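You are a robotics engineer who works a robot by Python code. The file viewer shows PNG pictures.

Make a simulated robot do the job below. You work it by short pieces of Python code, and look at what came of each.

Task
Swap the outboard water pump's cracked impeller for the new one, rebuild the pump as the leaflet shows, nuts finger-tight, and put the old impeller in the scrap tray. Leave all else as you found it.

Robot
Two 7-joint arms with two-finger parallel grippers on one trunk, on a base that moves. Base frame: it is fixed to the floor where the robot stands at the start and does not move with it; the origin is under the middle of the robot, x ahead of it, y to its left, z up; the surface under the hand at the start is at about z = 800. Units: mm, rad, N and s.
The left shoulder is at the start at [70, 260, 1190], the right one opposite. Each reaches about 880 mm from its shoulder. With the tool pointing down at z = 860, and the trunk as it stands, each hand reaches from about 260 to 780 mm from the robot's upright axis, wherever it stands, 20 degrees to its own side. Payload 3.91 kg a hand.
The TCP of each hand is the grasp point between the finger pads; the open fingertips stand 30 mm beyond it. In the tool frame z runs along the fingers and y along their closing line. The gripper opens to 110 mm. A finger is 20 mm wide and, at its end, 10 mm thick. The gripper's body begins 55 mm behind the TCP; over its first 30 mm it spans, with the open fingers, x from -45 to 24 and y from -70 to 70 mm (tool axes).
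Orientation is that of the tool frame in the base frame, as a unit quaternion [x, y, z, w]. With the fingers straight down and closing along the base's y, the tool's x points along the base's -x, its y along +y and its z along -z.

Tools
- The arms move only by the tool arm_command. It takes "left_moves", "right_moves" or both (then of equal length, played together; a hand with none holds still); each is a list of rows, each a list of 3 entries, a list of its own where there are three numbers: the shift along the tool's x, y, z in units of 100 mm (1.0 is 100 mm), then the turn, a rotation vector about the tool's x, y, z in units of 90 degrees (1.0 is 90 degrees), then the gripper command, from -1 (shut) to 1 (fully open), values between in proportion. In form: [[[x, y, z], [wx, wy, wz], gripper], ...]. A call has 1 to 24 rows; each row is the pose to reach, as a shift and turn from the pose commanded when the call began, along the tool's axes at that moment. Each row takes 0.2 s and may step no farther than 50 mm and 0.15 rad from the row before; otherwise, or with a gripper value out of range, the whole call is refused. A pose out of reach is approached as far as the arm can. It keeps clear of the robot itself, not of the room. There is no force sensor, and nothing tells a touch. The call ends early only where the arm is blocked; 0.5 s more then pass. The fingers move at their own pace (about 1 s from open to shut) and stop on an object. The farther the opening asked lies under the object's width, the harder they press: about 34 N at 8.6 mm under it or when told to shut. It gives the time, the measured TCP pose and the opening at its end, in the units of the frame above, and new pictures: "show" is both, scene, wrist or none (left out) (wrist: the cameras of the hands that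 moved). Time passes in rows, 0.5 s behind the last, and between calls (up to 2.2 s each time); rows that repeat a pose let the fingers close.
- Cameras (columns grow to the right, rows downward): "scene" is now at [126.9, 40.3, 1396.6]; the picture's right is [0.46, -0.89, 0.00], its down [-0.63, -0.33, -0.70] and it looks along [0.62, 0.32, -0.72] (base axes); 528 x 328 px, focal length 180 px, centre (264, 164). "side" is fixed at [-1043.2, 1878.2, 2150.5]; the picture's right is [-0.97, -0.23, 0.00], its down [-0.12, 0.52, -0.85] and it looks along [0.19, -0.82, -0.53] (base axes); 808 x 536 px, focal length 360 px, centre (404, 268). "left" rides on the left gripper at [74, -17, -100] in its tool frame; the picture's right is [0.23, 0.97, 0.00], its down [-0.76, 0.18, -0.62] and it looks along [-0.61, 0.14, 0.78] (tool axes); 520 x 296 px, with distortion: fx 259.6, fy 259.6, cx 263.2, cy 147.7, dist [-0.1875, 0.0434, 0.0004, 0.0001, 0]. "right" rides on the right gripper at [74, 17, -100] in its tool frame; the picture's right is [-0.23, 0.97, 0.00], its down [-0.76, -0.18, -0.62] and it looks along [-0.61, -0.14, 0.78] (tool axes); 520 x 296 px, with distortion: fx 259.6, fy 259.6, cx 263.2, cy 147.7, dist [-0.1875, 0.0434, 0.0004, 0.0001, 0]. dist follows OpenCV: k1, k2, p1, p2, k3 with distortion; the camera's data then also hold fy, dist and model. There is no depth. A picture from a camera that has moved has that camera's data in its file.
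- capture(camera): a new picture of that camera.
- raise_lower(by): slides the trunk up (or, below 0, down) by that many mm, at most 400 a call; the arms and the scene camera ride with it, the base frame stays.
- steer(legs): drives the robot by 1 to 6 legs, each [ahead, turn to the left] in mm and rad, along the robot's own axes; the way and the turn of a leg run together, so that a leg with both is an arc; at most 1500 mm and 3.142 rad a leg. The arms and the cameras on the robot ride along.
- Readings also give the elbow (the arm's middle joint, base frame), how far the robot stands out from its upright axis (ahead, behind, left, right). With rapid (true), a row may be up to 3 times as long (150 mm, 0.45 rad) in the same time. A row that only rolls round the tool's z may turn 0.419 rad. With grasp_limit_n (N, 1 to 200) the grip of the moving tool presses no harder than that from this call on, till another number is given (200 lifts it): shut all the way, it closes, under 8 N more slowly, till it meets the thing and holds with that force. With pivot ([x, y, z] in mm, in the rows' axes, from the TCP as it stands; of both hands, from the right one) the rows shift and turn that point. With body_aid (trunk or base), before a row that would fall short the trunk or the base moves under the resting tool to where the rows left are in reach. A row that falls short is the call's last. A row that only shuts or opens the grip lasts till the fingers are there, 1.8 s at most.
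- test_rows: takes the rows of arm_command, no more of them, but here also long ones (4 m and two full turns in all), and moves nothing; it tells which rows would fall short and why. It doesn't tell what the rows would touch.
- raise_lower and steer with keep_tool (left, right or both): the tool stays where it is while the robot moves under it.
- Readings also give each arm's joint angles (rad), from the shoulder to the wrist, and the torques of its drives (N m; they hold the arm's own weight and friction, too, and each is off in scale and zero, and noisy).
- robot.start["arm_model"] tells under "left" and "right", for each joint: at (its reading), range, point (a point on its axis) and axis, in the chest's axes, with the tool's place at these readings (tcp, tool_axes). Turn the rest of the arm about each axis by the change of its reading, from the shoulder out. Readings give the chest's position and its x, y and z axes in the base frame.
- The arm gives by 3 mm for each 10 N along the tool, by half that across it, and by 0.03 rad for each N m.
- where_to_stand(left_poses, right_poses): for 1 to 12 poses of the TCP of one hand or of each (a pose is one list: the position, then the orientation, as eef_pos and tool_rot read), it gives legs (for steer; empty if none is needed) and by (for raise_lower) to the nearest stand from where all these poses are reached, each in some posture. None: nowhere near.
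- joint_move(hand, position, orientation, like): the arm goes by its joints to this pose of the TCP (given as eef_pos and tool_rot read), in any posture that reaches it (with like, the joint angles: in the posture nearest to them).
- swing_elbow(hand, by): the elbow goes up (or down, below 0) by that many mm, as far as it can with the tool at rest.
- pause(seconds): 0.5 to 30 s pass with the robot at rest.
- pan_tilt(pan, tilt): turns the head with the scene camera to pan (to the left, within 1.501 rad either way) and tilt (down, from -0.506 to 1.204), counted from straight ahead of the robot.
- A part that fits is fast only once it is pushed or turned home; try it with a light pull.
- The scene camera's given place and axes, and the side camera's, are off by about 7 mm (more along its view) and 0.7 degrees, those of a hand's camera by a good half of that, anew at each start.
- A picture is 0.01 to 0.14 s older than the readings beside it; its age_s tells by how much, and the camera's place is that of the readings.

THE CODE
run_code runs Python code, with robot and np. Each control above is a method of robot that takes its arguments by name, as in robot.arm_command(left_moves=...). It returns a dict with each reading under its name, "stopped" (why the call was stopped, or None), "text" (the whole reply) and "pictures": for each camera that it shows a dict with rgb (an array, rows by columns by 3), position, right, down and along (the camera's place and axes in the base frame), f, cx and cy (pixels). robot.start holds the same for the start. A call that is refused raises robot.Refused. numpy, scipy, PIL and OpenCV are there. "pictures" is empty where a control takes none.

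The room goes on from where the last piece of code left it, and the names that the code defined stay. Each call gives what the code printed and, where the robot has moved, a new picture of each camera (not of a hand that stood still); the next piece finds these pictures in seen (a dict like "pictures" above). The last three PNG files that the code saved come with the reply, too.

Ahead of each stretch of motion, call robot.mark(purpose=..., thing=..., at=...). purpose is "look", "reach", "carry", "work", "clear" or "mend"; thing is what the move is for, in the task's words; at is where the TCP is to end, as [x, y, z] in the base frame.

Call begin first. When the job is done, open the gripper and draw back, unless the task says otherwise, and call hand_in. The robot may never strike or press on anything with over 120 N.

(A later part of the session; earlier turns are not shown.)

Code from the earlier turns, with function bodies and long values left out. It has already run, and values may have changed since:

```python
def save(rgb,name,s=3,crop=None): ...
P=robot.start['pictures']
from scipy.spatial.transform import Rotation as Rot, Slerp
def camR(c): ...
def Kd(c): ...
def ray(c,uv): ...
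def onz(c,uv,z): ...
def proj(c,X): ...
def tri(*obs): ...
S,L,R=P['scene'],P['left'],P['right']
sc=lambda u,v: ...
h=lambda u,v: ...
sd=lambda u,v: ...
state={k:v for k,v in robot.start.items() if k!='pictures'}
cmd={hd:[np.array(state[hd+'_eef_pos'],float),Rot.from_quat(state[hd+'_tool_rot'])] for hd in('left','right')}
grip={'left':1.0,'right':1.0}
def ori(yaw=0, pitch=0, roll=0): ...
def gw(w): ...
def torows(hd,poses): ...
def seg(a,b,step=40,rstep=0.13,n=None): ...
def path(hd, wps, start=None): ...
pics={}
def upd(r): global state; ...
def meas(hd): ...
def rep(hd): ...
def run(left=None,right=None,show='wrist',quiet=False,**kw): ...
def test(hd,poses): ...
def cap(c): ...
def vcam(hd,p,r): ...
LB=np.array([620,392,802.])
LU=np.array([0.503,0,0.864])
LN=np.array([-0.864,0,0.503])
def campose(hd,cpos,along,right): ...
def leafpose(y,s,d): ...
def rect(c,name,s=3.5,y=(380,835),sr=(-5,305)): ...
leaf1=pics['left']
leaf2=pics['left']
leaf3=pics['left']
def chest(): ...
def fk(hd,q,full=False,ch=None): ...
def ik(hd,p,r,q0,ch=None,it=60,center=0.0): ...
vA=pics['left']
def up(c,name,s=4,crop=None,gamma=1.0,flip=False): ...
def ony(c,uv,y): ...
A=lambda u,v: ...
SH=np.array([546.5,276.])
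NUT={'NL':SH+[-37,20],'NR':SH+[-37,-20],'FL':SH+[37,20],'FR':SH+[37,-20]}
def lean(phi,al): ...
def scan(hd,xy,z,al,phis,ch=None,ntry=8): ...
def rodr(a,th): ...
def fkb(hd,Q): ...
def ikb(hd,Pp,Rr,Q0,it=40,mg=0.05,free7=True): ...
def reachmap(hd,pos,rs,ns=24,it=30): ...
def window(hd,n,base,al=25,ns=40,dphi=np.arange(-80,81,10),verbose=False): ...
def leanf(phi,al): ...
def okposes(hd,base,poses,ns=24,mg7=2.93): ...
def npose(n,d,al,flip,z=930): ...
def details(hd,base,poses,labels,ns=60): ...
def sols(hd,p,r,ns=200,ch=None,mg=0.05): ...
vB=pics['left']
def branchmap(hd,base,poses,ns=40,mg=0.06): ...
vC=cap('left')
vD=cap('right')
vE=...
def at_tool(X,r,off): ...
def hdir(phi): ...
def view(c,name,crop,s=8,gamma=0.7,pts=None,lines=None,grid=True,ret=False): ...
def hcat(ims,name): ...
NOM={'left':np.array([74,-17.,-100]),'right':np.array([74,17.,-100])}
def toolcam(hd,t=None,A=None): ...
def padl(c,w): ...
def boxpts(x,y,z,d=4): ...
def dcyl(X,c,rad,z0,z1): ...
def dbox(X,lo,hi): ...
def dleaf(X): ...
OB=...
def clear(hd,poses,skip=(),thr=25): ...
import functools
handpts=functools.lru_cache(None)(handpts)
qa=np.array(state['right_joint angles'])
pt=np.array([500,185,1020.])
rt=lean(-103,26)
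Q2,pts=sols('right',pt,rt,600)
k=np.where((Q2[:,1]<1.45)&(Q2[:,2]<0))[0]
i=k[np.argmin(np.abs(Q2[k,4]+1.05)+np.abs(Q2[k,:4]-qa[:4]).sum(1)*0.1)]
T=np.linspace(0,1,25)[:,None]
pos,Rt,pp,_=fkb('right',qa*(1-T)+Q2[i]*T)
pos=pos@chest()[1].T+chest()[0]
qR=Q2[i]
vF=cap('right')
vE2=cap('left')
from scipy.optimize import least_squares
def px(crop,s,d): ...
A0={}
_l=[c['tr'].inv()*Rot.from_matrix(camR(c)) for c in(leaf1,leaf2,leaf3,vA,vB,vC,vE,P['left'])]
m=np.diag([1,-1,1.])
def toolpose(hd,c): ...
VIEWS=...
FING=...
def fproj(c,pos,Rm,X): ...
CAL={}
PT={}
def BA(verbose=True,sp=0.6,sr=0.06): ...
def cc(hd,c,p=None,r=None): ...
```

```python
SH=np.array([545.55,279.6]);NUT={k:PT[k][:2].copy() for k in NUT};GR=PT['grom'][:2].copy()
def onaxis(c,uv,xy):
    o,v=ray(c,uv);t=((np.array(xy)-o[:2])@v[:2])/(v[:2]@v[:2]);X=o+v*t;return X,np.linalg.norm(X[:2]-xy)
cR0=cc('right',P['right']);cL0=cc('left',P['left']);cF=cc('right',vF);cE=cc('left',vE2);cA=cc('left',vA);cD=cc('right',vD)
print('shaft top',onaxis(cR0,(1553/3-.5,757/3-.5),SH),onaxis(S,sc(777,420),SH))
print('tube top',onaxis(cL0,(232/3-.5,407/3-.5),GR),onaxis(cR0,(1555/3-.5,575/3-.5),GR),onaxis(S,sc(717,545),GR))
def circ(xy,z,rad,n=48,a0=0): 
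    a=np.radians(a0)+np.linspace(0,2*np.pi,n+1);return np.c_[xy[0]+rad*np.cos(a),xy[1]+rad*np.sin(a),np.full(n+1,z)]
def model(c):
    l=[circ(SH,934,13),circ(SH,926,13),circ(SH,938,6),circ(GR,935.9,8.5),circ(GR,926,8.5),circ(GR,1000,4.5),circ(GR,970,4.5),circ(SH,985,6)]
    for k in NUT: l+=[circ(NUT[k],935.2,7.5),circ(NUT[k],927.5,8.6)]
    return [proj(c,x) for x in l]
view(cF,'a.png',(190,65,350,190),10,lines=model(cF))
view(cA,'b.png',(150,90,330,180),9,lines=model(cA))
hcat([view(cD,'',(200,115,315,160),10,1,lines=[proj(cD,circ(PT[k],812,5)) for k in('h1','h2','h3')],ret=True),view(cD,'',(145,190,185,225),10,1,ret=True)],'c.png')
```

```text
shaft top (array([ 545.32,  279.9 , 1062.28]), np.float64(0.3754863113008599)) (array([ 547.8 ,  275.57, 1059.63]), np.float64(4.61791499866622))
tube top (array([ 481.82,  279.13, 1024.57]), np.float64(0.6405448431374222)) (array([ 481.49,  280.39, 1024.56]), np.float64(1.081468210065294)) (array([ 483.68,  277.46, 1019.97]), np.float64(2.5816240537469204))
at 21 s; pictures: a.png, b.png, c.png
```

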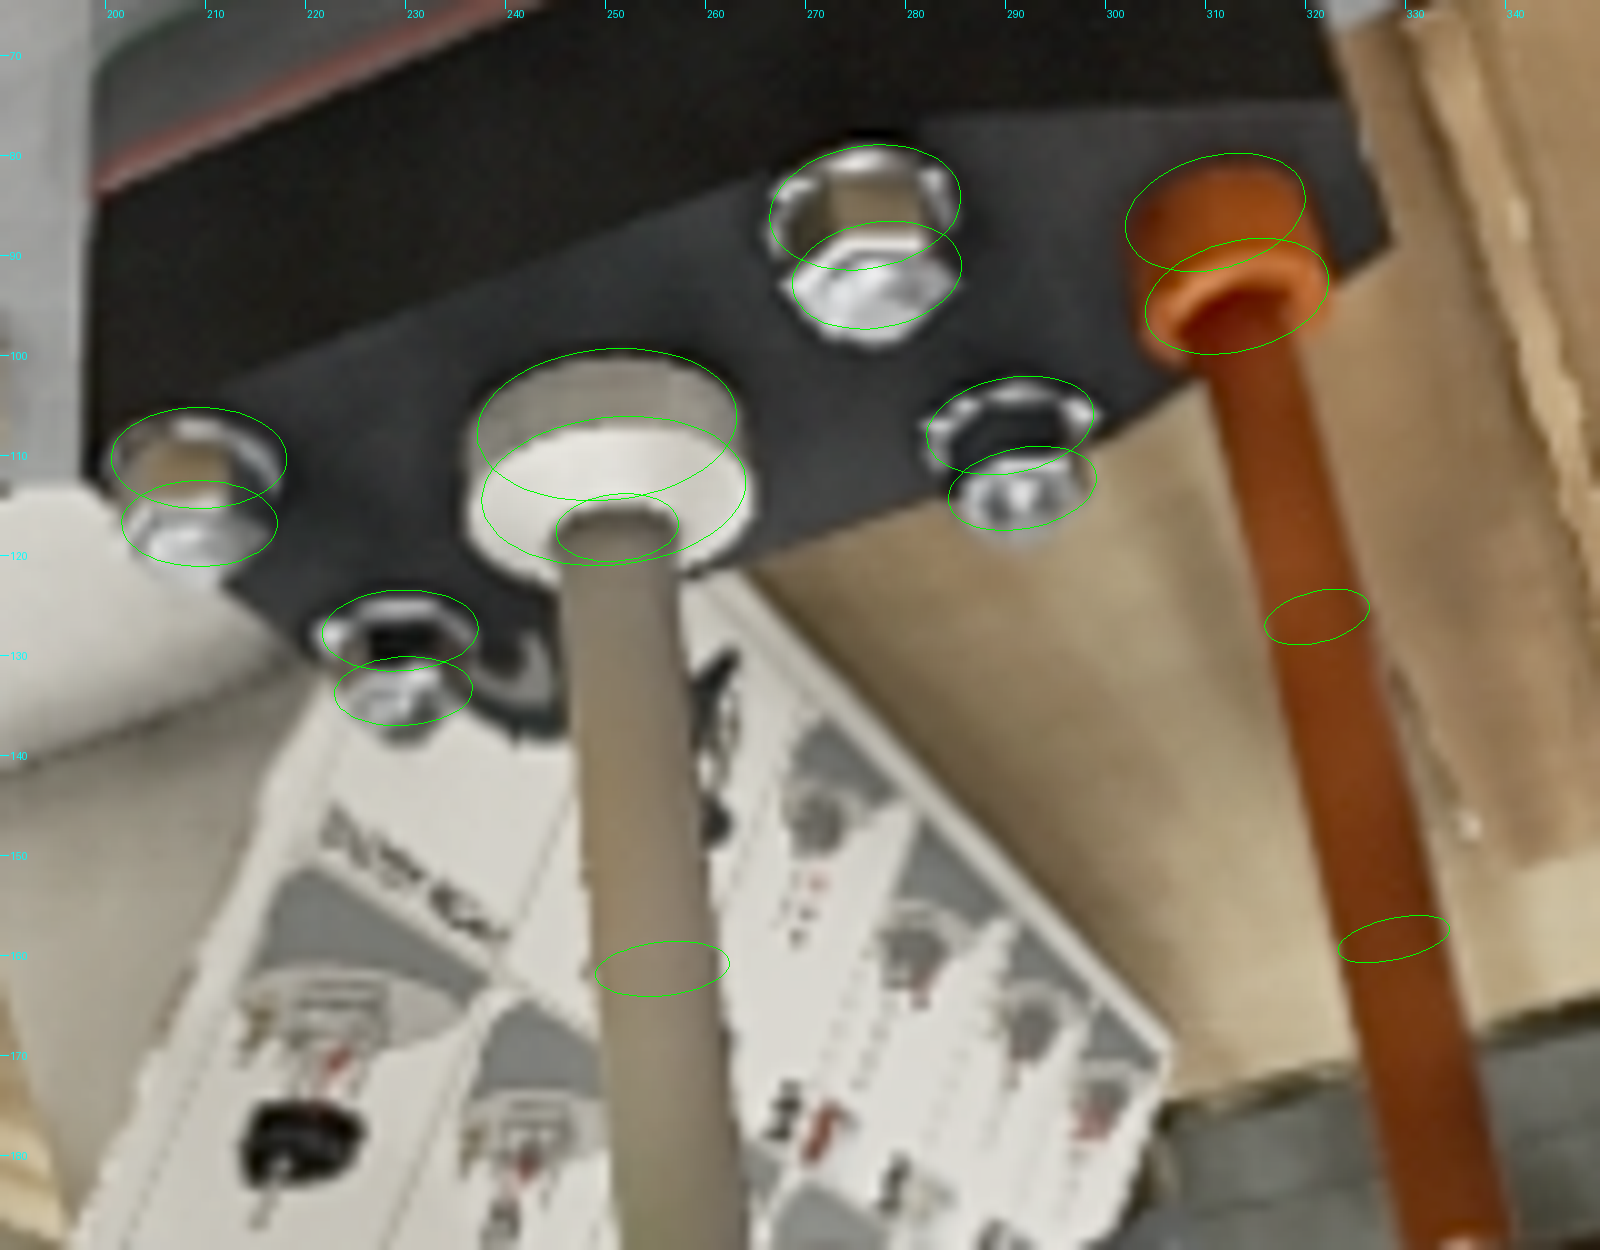

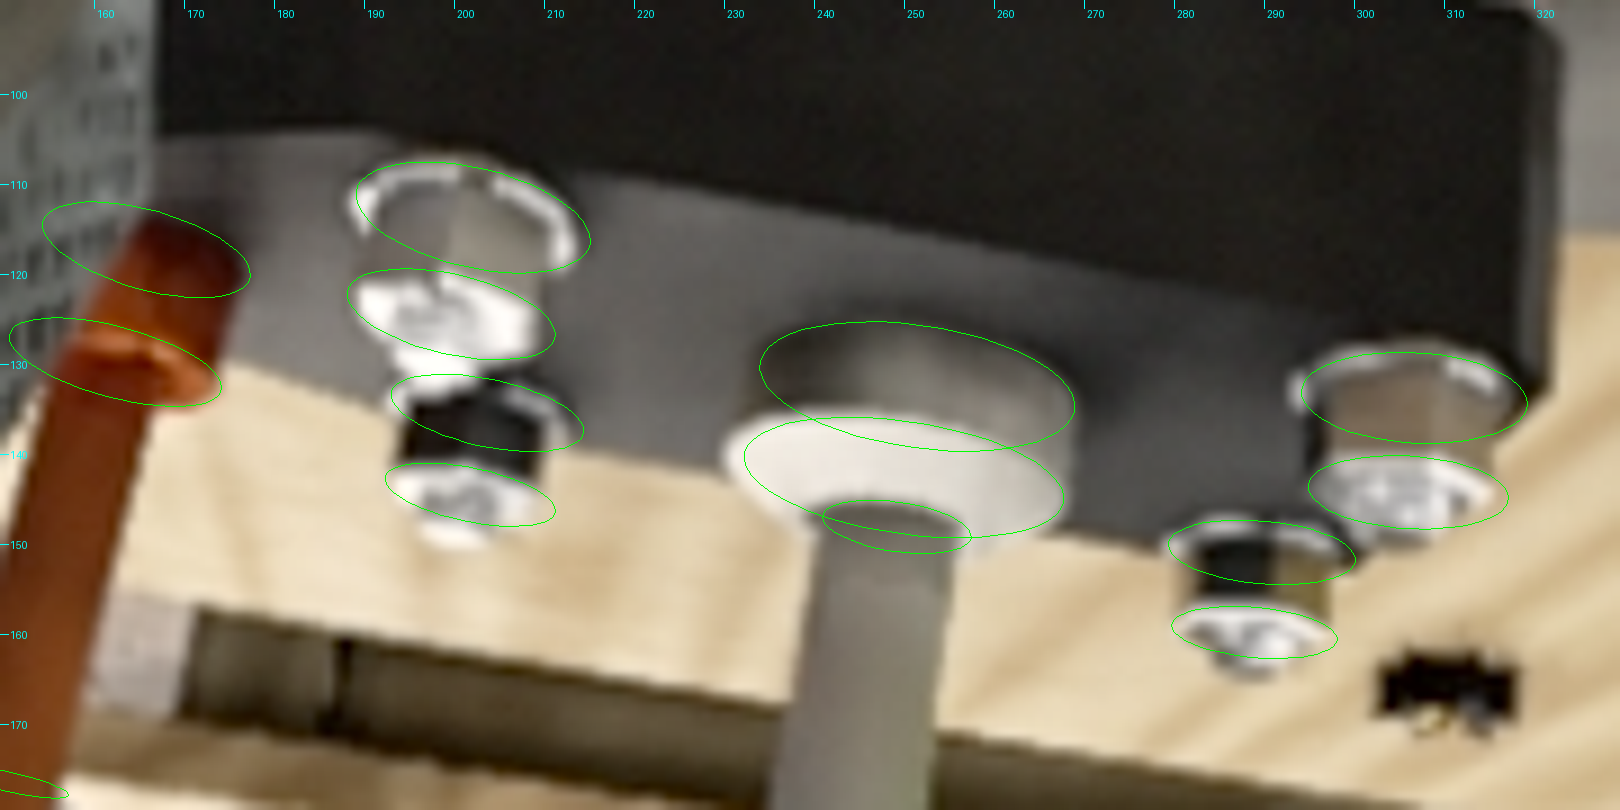

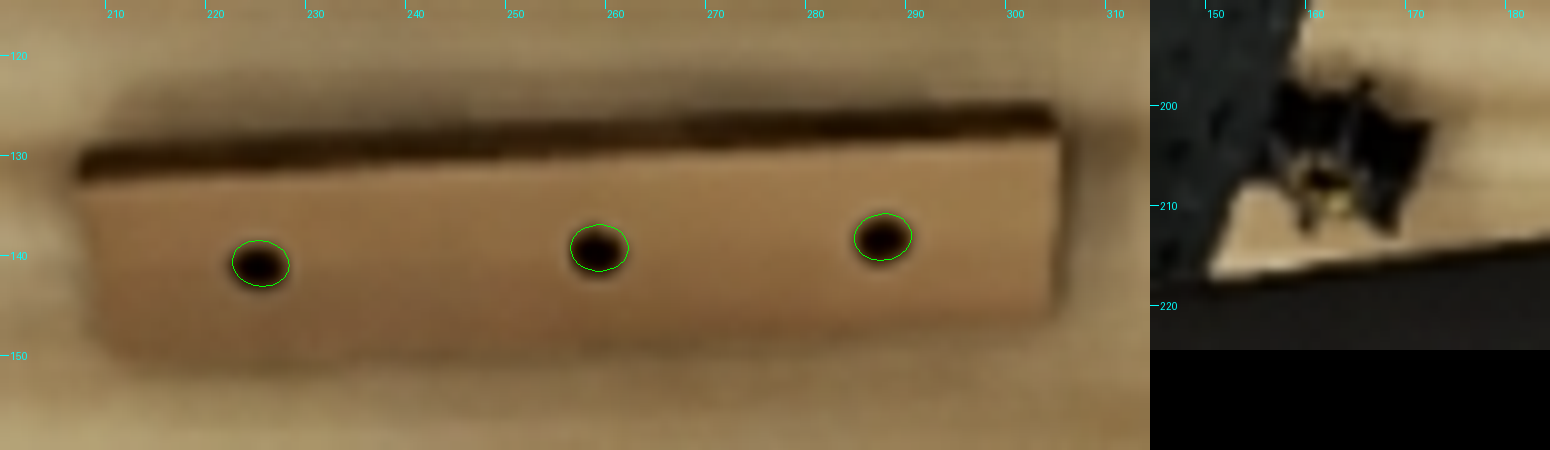

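```python
OB['shaft']=lambda X:dcyl(X,SH,6,880,1063);OB['tube']=lambda X:dcyl(X,GR,4.5,900,1025)
OB['hous']=lambda X:dbox(X,[467,249,880],[592,310,926]);OB['shift']=lambda X:dcyl(X,[636.5,279.3],9,870,925);OB['unit']=lambda X:dbox(X,[380,218,800],[660,340,876])
rT=lean(-103,26);offT=np.array([0,0,15.]);pT=at_tool([482.0,279.6,1002],rT,offT)
ps=path('right',[dict(p=pT+hdir(-103)*32,r=rT,w=40,step=22),dict(p=pT,w=34,step=16)])
print(clear('right',ps),test('right',ps))
robot.mark(purpose='reach',thing='water tube',at=list(map(float,pT)))
run(right=ps);cG=cc('right',pics['right'])
def tcam(hd,rgb=None):
    c=dict(P[hd]);M=CAL[hd][1].as_matrix();c.update(position=CAL[hd][0],right=M[:,0],down=M[:,1],along=M[:,2])
    if rgb is not None: c['rgb']=rgb
    return c
view(cG,'a.png',(170,0,350,190),7,lines=model(cG)+padl(tcam('right'),state['right_grip_width']))
print(cG['tp']-pT,cG['tr'].inv().apply(np.r_[GR,1002]-cG['tp']))
```

```text
{('fing', 'tube'): (12.3, 5), ('body', 'shaft'): (18.9, 5), ('fing', 'shaft'): (24.6, 5)} every row is in reach
right t 22.7 pos [ 481.2  272.9 1015.7] err [ 0.68 -0.29  0.22] rerr(deg) [0.06 0.   0.34] w 34.0 q [ 1.83 -0.21 -1.64  1.59 -1.08 -0.04  2.25] tau [19.82  2.23  8.33 -2.01  0.66 -0.47  0.19] stopped None
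[ 0.29 -0.29  1.08] [ 0.23  0.07 16.09]
at 23 s; pictures: scene, right, side, a.png
```

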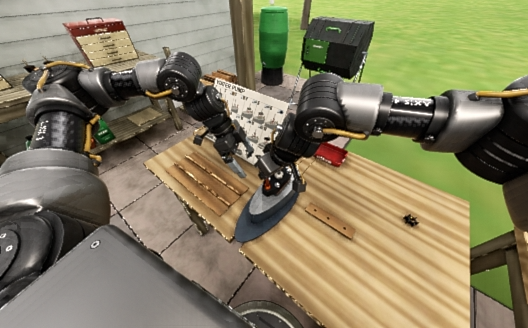

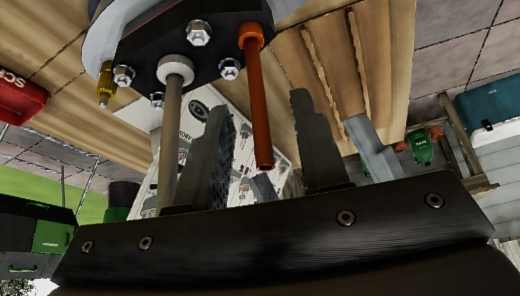

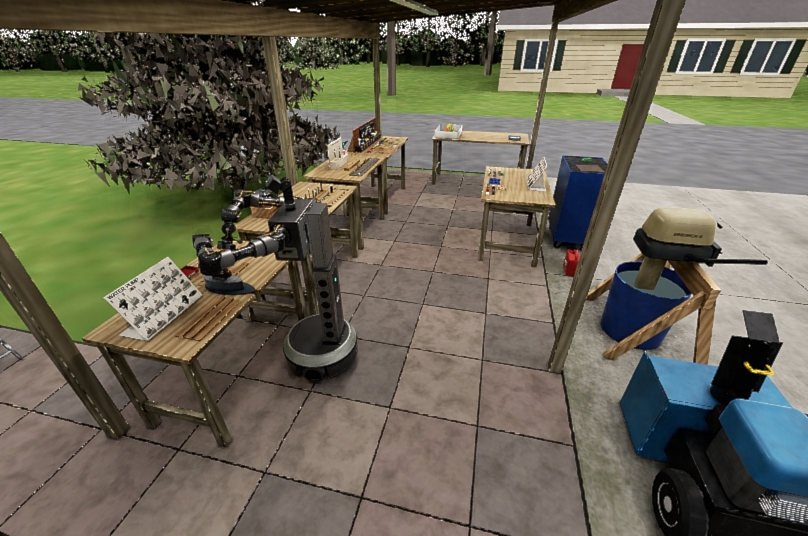

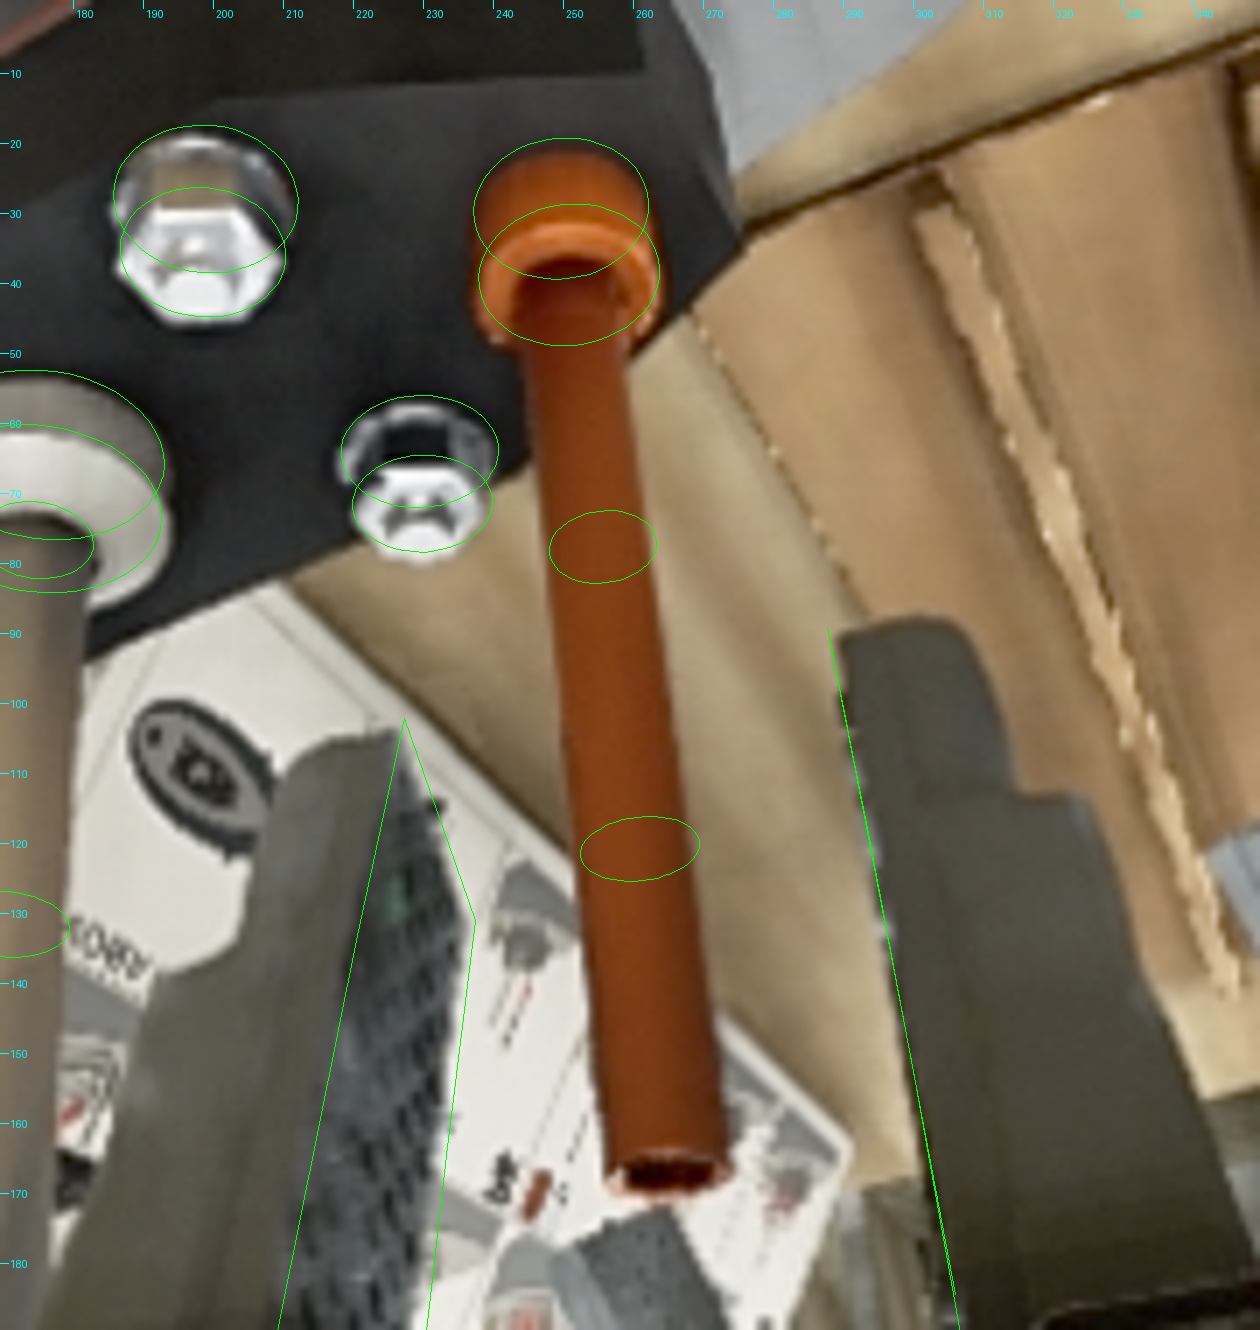

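```python
def setgrip(hd,w,show='wrist',**kw):
    return run(**{hd:[(cmd[hd][0],cmd[hd][1],gw(w))]},show=show,**kw)
robot.mark(purpose='work',thing='water tube',at=list(map(float,pT+[0,0,38])))
setgrip('right',0);cG2=cc('right',pics['right']);TUBE_SEAT=(cG2['tp'],cG2['tr'])
run(right=path('right',[dict(p=pT+[0,0,12],n=4),dict(p=pT+[0,0,38],n=3)]));cG3=cc('right',pics['right'])
cE3=cc('left',cap('left'))
hcat([view(cG2,'',(200,0,310,190),6,ret=True),view(cG3,'',(200,0,310,190),6,ret=True)],'a.png')
view(cE3,'b.png',(160,50,300,210),7)
```

```text
right t 23.2 pos [ 481.3  273.3 1015.5] err [0.78 0.11 0.02] rerr(deg) [ 0.06 -0.1   0.06] w 8.1 q [ 1.83 -0.21 -1.64  1.59 -1.09 -0.04  2.26] tau [19.66  2.84  8.52 -2.03  0.71 -0.52  0.11] stopped None
right t 25.0 pos [ 481.1  276.1 1054.1] err [0.58 2.91 0.62] rerr(deg) [ 0.06 -0.1   0.06] w 8.5 q [ 1.89 -0.22 -1.58  1.57 -1.13  0.03  2.26] tau [19.32  4.14  7.8  -1.89  0.76 -0.66  0.28] stopped None
at 25 s; pictures: scene, right, side, a.png, b.png
```

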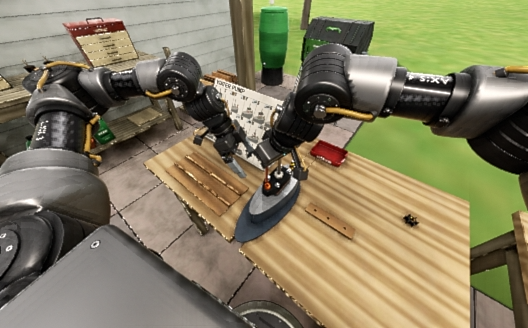

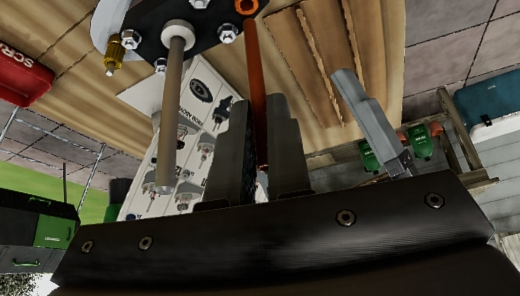

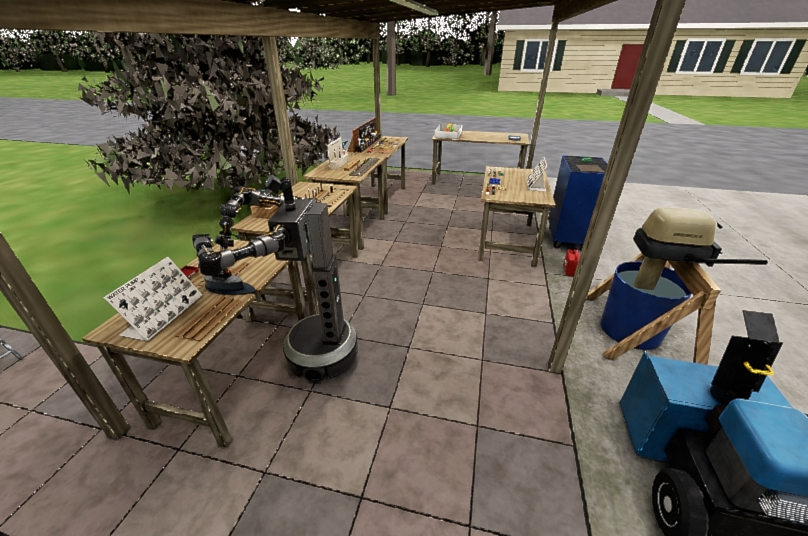

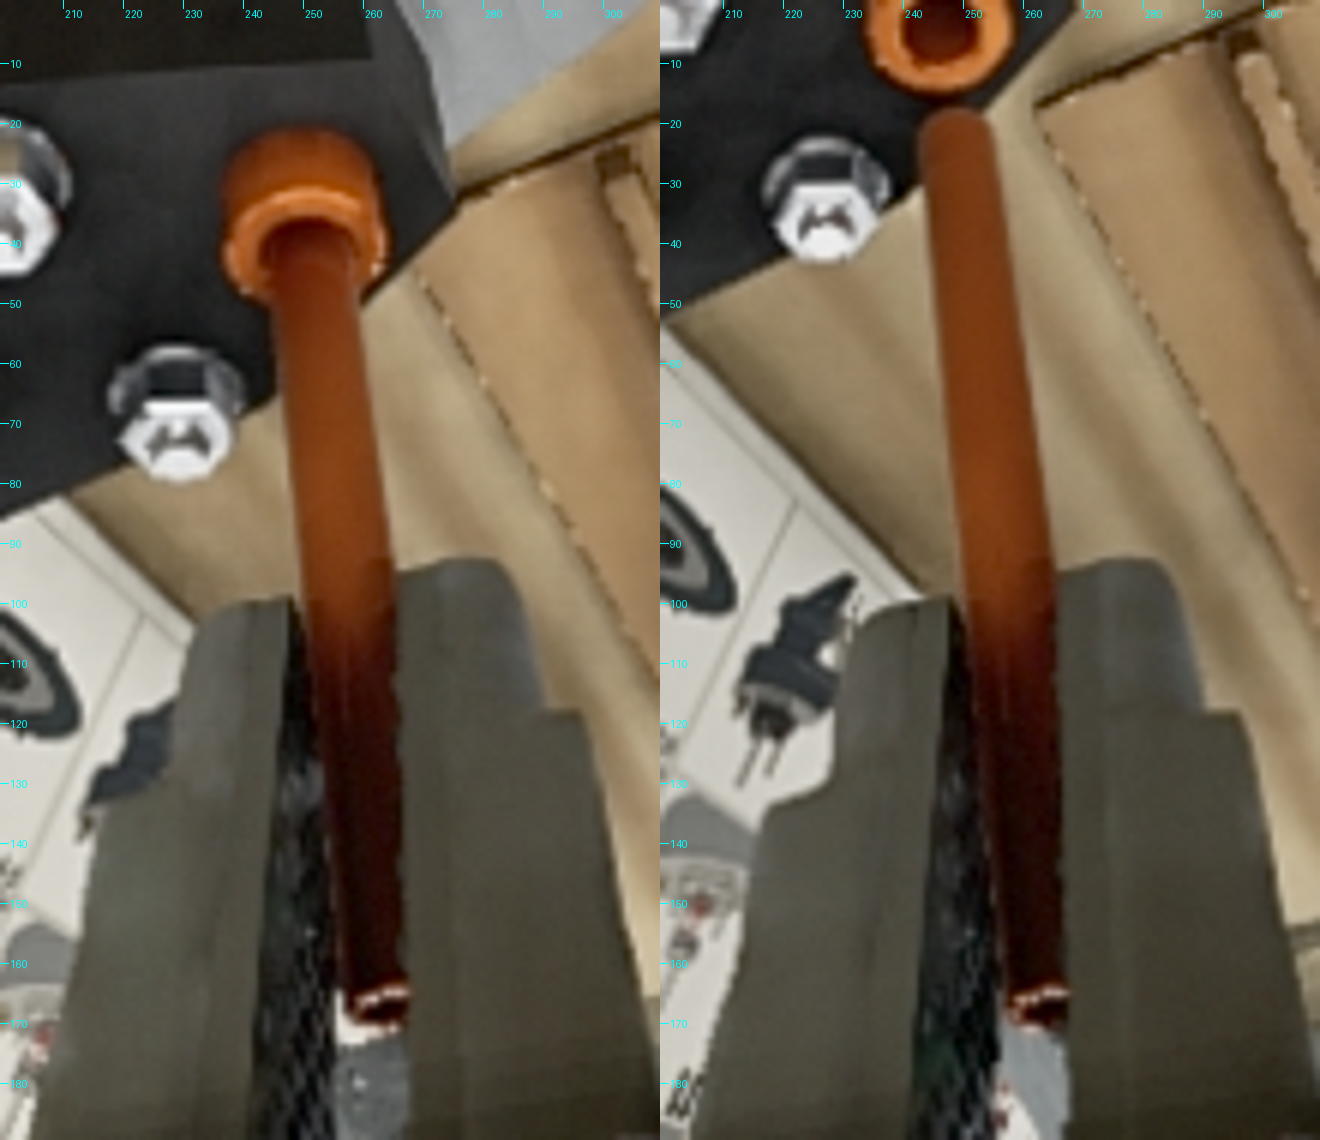

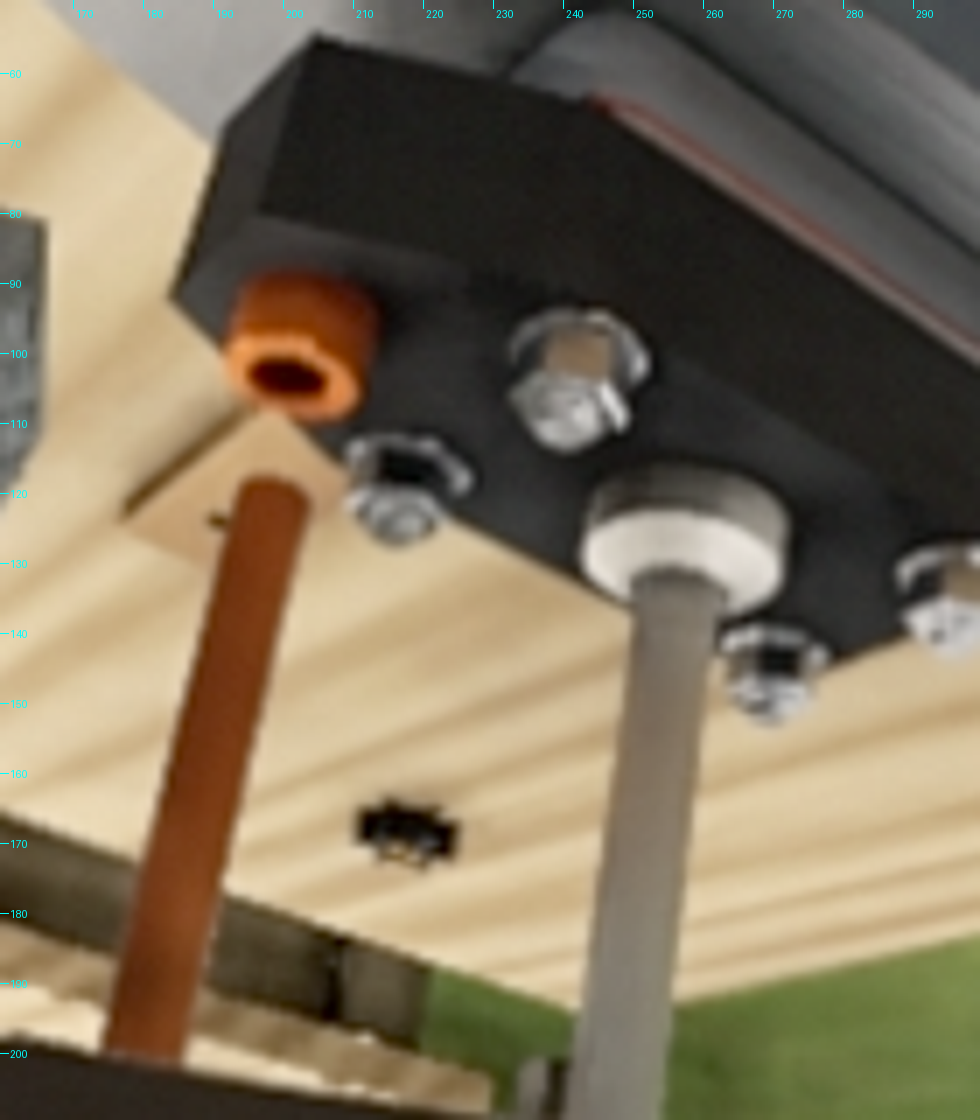

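```python
Xb,e=tri((cG3,(249.0,22.5)),(cE3,(198.3,120.6)));print(Xb,e,onaxis(cE3,(198.3,120.6),GR))
tubeB=cG3['tr'].inv().apply(Xb-cG3['tp']);print('tube bottom in tool',tubeB,'seated',TUBE_SEAT[0]+TUBE_SEAT[1].apply(tubeB))
tubeB=TUBE_SEAT[1].inv().apply(np.r_[482.1,279.6,(TUBE_SEAT[0]+TUBE_SEAT[1].apply(tubeB))[2]]-TUBE_SEAT[0]);print(tubeB)
H3=PT['h3'].copy()
def curve(pts,step=35):
    from scipy.interpolate import splprep,splev
    pts=np.array(pts,float);tck,u=splprep(pts.T,s=0,k=min(3,len(pts)-1));X=np.array(splev(np.linspace(0,1,400),tck)).T
    return X
def flow(hd,pts,r1=None,w1=None,step=36,rstep=0.125,rspan=(0,1),wspan=(0,1),ease=True,rv=None):
    # smooth corner-cut path from the commanded pose through pts, turning and changing the opening on the way
    p0,r0=cmd[hd];g0=grip[hd];g1=g0 if w1 is None else gw(w1);r1=r0 if r1 is None else r1
    X=np.array([p0]+[np.array(p,float) for p in pts])
    for _ in range(3):
        Y=[X[0]]
        for i in range(len(X)-1):
            L_=np.linalg.norm(X[i+1]-X[i]);f=min(0.25,25/max(L_,1e-6))
            if i>0: Y.append(X[i]+(X[i+1]-X[i])*f)
            if i<len(X)-2: Y.append(X[i+1]-(X[i+1]-X[i])*f)
        X=np.array(Y+[X[-1]])
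    s=np.r_[0,np.cumsum(np.linalg.norm(np.diff(X,axis=0),axis=1))];Lt=max(s[-1],1e-6)
    if rv is None:
        rel=r1*r0.inv();rf=lambda a:Rot.from_rotvec(rel.as_rotvec()*a)*r0
    else: rf=rv
    U=np.linspace(0,1,401);fr=lambda u,sp:np.clip((u-sp[0])/(sp[1]-sp[0]),0,1)
    Rs=[rf(a) for a in fr(U,rspan)]
    dth=np.array([(Rs[i].inv()*Rs[i+1]).magnitude() for i in range(400)])
    sp=np.ones(400)*step
    if ease: sp=np.minimum(step,14+0.55*np.minimum(U[:-1],1-U[1:])*Lt)
    cost=np.r_[0,np.cumsum(np.maximum(Lt/400/sp,dth/rstep))];n=max(1,int(np.ceil(cost[-1])))
    us=np.interp(np.linspace(0,cost[-1],n+1)[1:],cost,U)
    return [(np.array([np.interp(u*Lt,s,X[:,k]) for k in range(3)]),rf(fr(u,rspan)),g0+(g1-g0)*fr(u,wspan)) for u in us]
pH=at_tool(H3+[0,0,9],rT,tubeB)
ps=flow('right',[cmd['right'][0]+[5,-110,0],pH+[0,0,45],pH])
print(len(ps),clear('right',ps,skip=('tube',)),test('right',ps))
robot.mark(purpose='carry',thing='water tube',at=list(map(float,pH-[0,0,20])))
run(right=ps);cH=cc('right',pics['right'])
def tubelines(c,hd='right'):
    up_=TUBE_SEAT[1].inv();ring=up_.apply(circ([0,0],0,4.2))+tubeB
    return [proj(tcam(hd),ring)]
view(cH,'a.png',(215,0,285,50),20,0.9,lines=tubelines(cH)+[proj(cH,circ(H3,812,4.5))])
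```

```text
[482.03 282.8  955.93] [0.42, 0.42] (array([482.81, 279.84, 954.02]), np.float64(0.6030647031076118))
tube bottom in tool [37.32  0.52 91.18] seated [481.59 279.25 918.16]
[36.91  0.1  91.37]
11 {} every row is in reach
right t 27.7 pos [573.   11.8 917.7] err [ 0.54 -2.6  -1.39] rerr(deg) [ 0.06 -0.1   0.06] w 8.5 q [ 1.59  0.51 -1.74  2.02 -0.98 -0.19  1.85] tau [21.87 -0.28  9.19  0.16  0.83 -0.34  0.27] stopped None
at 28 s; pictures: scene, right, side, a.png
```

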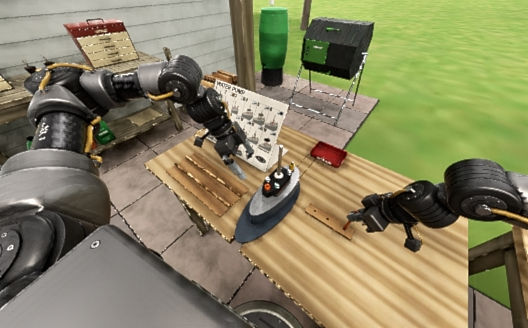

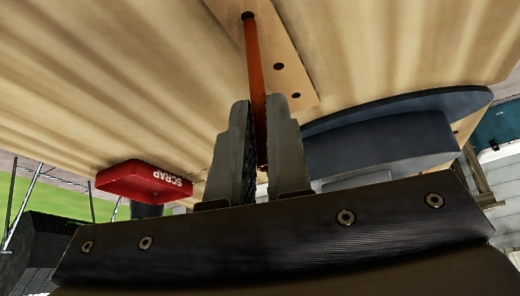

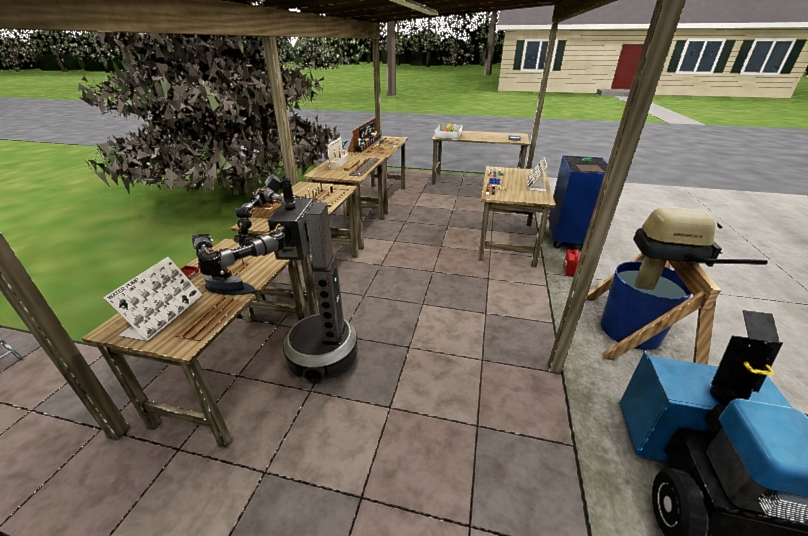

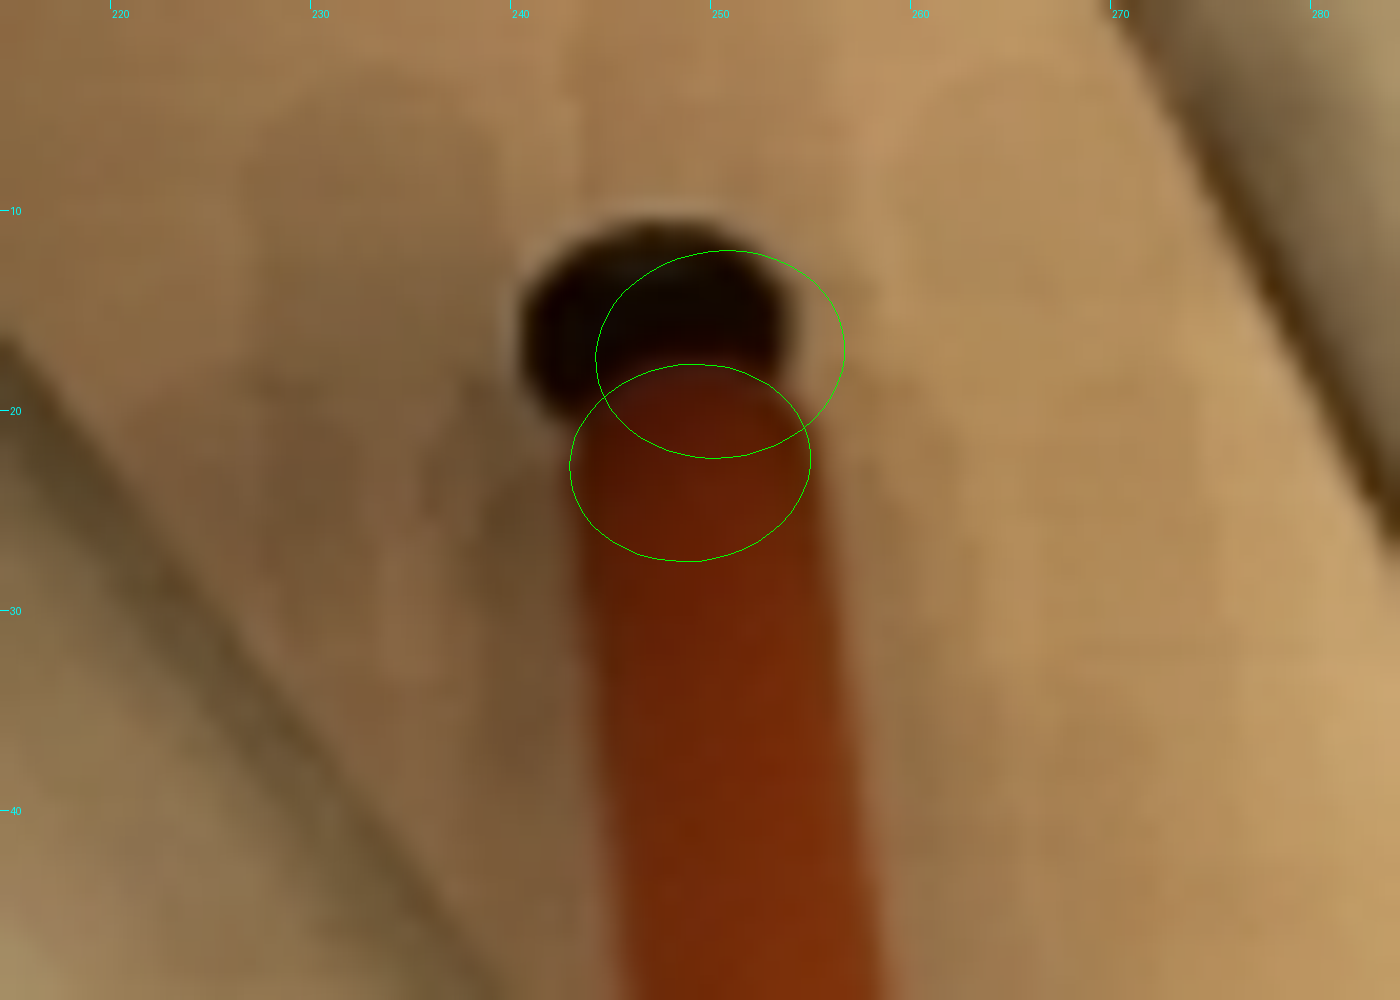

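```python
def blob(c,uv,rad=6,dark=True):
    g=np.asarray(c['rgb']).astype(float).mean(2);u,v=uv
    for _ in range(3):
        U,V=np.meshgrid(np.arange(g.shape[1]),np.arange(g.shape[0]));d=np.hypot(U-u,V-v)
        bg=np.median(g[(d>rad)&(d<rad+2)]);w=(bg-g if dark else g-bg)*(d<=rad);w=np.clip(w-0.25*w.max(),0,0.5*w.max())
        u,v=(w*U).sum()/w.sum(),(w*V).sum()/w.sum()
    return (u,v)
VIEWS.append(('right',vD,dict(h1=blob(vD,(287.6,138.4),4),h2=blob(vD,(259,139.5),4),h3=blob(vD,(225.3,141),4))))
VIEWS.append(('right',cH['raw'],dict(h3=(247.1,16.2),h2=blob(cH,(278,66),7),h1=blob(cH,(295,95),6))))
VIEWS.append(('right',cG['raw'],px((170,0),7,dict(NR=(198,263),NL=(419,508),grom=(568,290),tubetop=(667,1172)))))
for i in(4,5):
    for k in('h1','h2','h3'): VIEWS[i][2][k]=blob(VIEWS[i][1],VIEWS[i][2][k],4)
BA()
cH=cc('right',cH['raw'])
Xh=onz(cH,(247.1,16.2),PT['h3'][2]);Xt=cH['tp']+cH['tr'].apply(tubeB);print(Xh,Xt,proj(tcam('right'),tubeB))
```

```text
fing left [ 0.07 -0.17  0.35  0.17  0.4   0.32 -0.63 -0.1  -0.33 -0.41]
fing right [-0.19  0.13  0.07  0.13 -0.05  0.35 -0.03 -0.38]
0 right [-0.39 -0.09 -0.93 -0.02 -0.    0.  ] {}
1 left [ 0.24  0.24  0.07 -0.   -0.01  0.  ] {}
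2 left [ 0.63 -0.13 -0.26 -0.   -0.    0.01] {}
3 left [-0.47 -0.03  0.6  -0.   -0.01  0.01] {'NR': [0.8, 0.2], 'FL': [0.0, 0.9], 'nbl': [-0.0, -0.7], '_grom': [-0.8]}
4 left [ 0.28 -0.22  0.38 -0.03  0.01  0.  ] {'rod': [0.0, -0.6]}
5 right [ 0.19 -0.    0.6   0.02 -0.01 -0.02] {'grom': [0.5, 0.6]}
6 right [-0.11  0.24 -0.1   0.01  0.01  0.01] {}
7 right [ 0.01  0.21  0.21  0.01 -0.   -0.  ] {}
8 right [-0.38 -0.2  -0.73 -0.   -0.01  0.  ] {}
cal {'left': array([-0.29, -0.81,  5.86, -0.1 , -0.12,  0.07]), 'right': array([-1.36,  0.14,  1.97,  0.21,  0.33,  0.21])} fing [-0.53 -0.39  0.47] sd [0.54 0.38 0.91 0.13 0.12 0.09 0.51 0.5  0.95 0.15 0.15 0.1  0.72 0.11 0.31]
FL [581.8  299.37 935.27] [0.52 0.62 0.68]
FR [581.3  259.91 935.18] [0.52 0.64 0.69]
NL [510.13 299.54 935.1 ] [0.37 0.52 0.64]
NR [510.34 260.19 934.91] [0.38 0.54 0.65]
grom [482.41 279.69 936.02] [0.35 0.47 0.65]
h1 [576.06 129.89 810.88] [0.68 0.8  1.05]
h2 [576.03  79.98 810.94] [0.66 0.79 1.05]
h3 [575.94  20.15 810.8 ] [0.65 0.77 1.08]
imp [ 748.35 -148.96  807.96] [4.61 9.88 3.96]
lbr [617.3  393.53 805.67] [1.45 1.   2.35]
nbl [468.04 290.98 895.85] [0.46 0.86 0.91]
nbr [467.53 268.05 895.98] [0.48 0.63 0.76]
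ntl [467.76 291.7  926.06] [0.46 0.64 0.71]
ntr [467.51 268.3  925.9 ] [0.45 0.63 0.69]
ring [545.86 279.17 934.  ] [0.38 0.56 0.67]
rod [637.23 279.31 923.59] [0.76 0.64 0.8 ]
tubetop [ 482.43  278.95 1025.39] [0.47 0.6  0.8 ]
[575.93  19.75 810.8 ] [574.7   18.91 820.48] [249.04  22.82]
at 28 s; pictures: none, as the robot has not moved
```

```python
SH=np.mean([PT[k][:2] for k in('NL','NR','FL','FR','ring')],0);NUT={k:PT[k][:2].copy() for k in NUT};GR=PT['grom'][:2].copy();H3=PT['h3'].copy()
def nudge(hd,d,n=1,show='wrist',**kw):
    run(**{hd:path(hd,[dict(p=cmd[hd][0]+np.array(d,float),n=n)])},show=show,**kw)
    return cc(hd,pics[hd]) if show!='none' else None
cH2=nudge('right',[1.2,0.9,-8],2)
print(cH2['tp']+cH2['tr'].apply(tubeB))
view(cH2,'a.png',(225,5,275,45),24,0.8,lines=tubelines(cH2)+[proj(cH2,circ(H3,H3[2],5))])
```

```text
right t 28.6 pos [573.2  14.6 911.2] err [-0.46 -0.7   0.11] rerr(deg) [ 0.06 -0.1   0.06] w 8.5 q [ 1.57  0.5  -1.75  2.   -0.97 -0.2   1.83] tau [20.5  -0.28  7.91  0.61  0.96 -0.5   0.16] stopped None
[575.23  21.46 812.98]
at 29 s; pictures: scene, right, side, a.png
```

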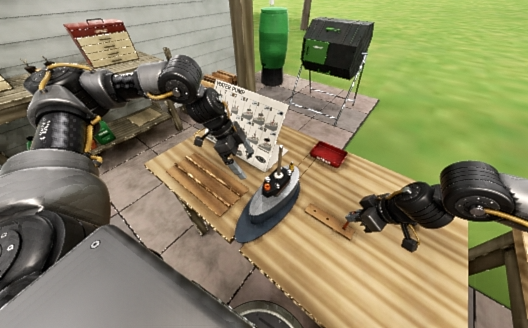

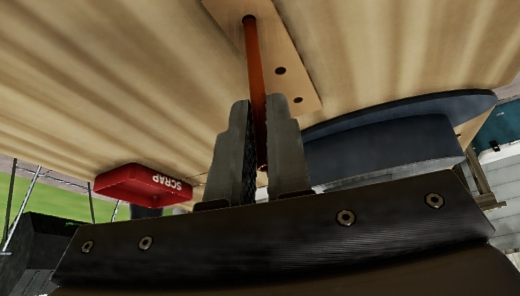

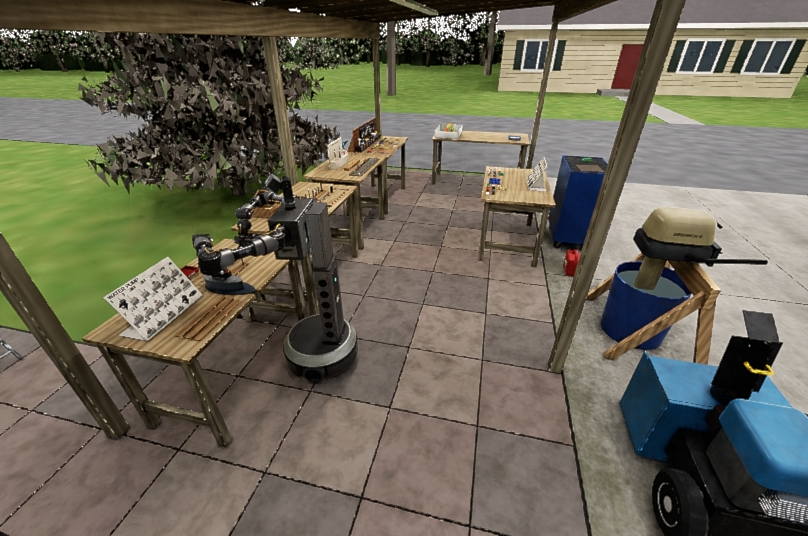

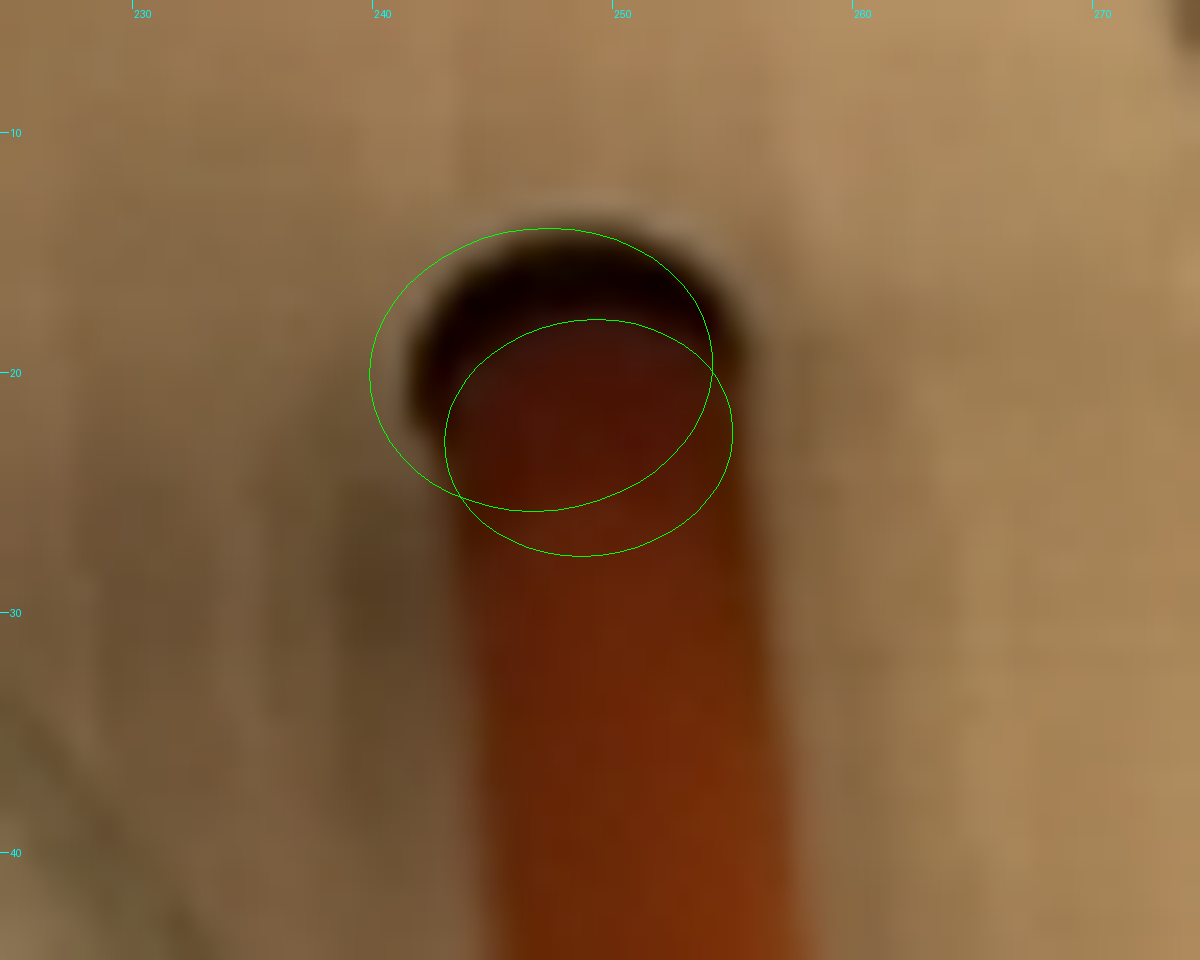

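```python
cH3=nudge('right',[0.1,-0.5,-6],3)
print(cH3['tp']+cH3['tr'].apply(tubeB))
hcat([view(cH3,'',(225,5,275,45),18,0.8,lines=tubelines(cH3)+[proj(cH3,circ(H3,H3[2],5))],ret=True),view(cH3,'',(240,140,280,180),18,0.8,ret=True)],'a.png')
```

```text
right t 29.3 pos [572.8  14.4 911. ] err [-0.96 -0.4   5.91] rerr(deg) [ 0.22 -0.26 -0.06] w 8.5 q [ 1.57  0.5  -1.74  2.   -0.97 -0.21  1.83] tau [14.42 -1.05  4.41  0.61 -0.07 -0.15  0.18] stopped None
[575.44  21.46 813.28]
at 29 s; pictures: scene, side, a.png
```

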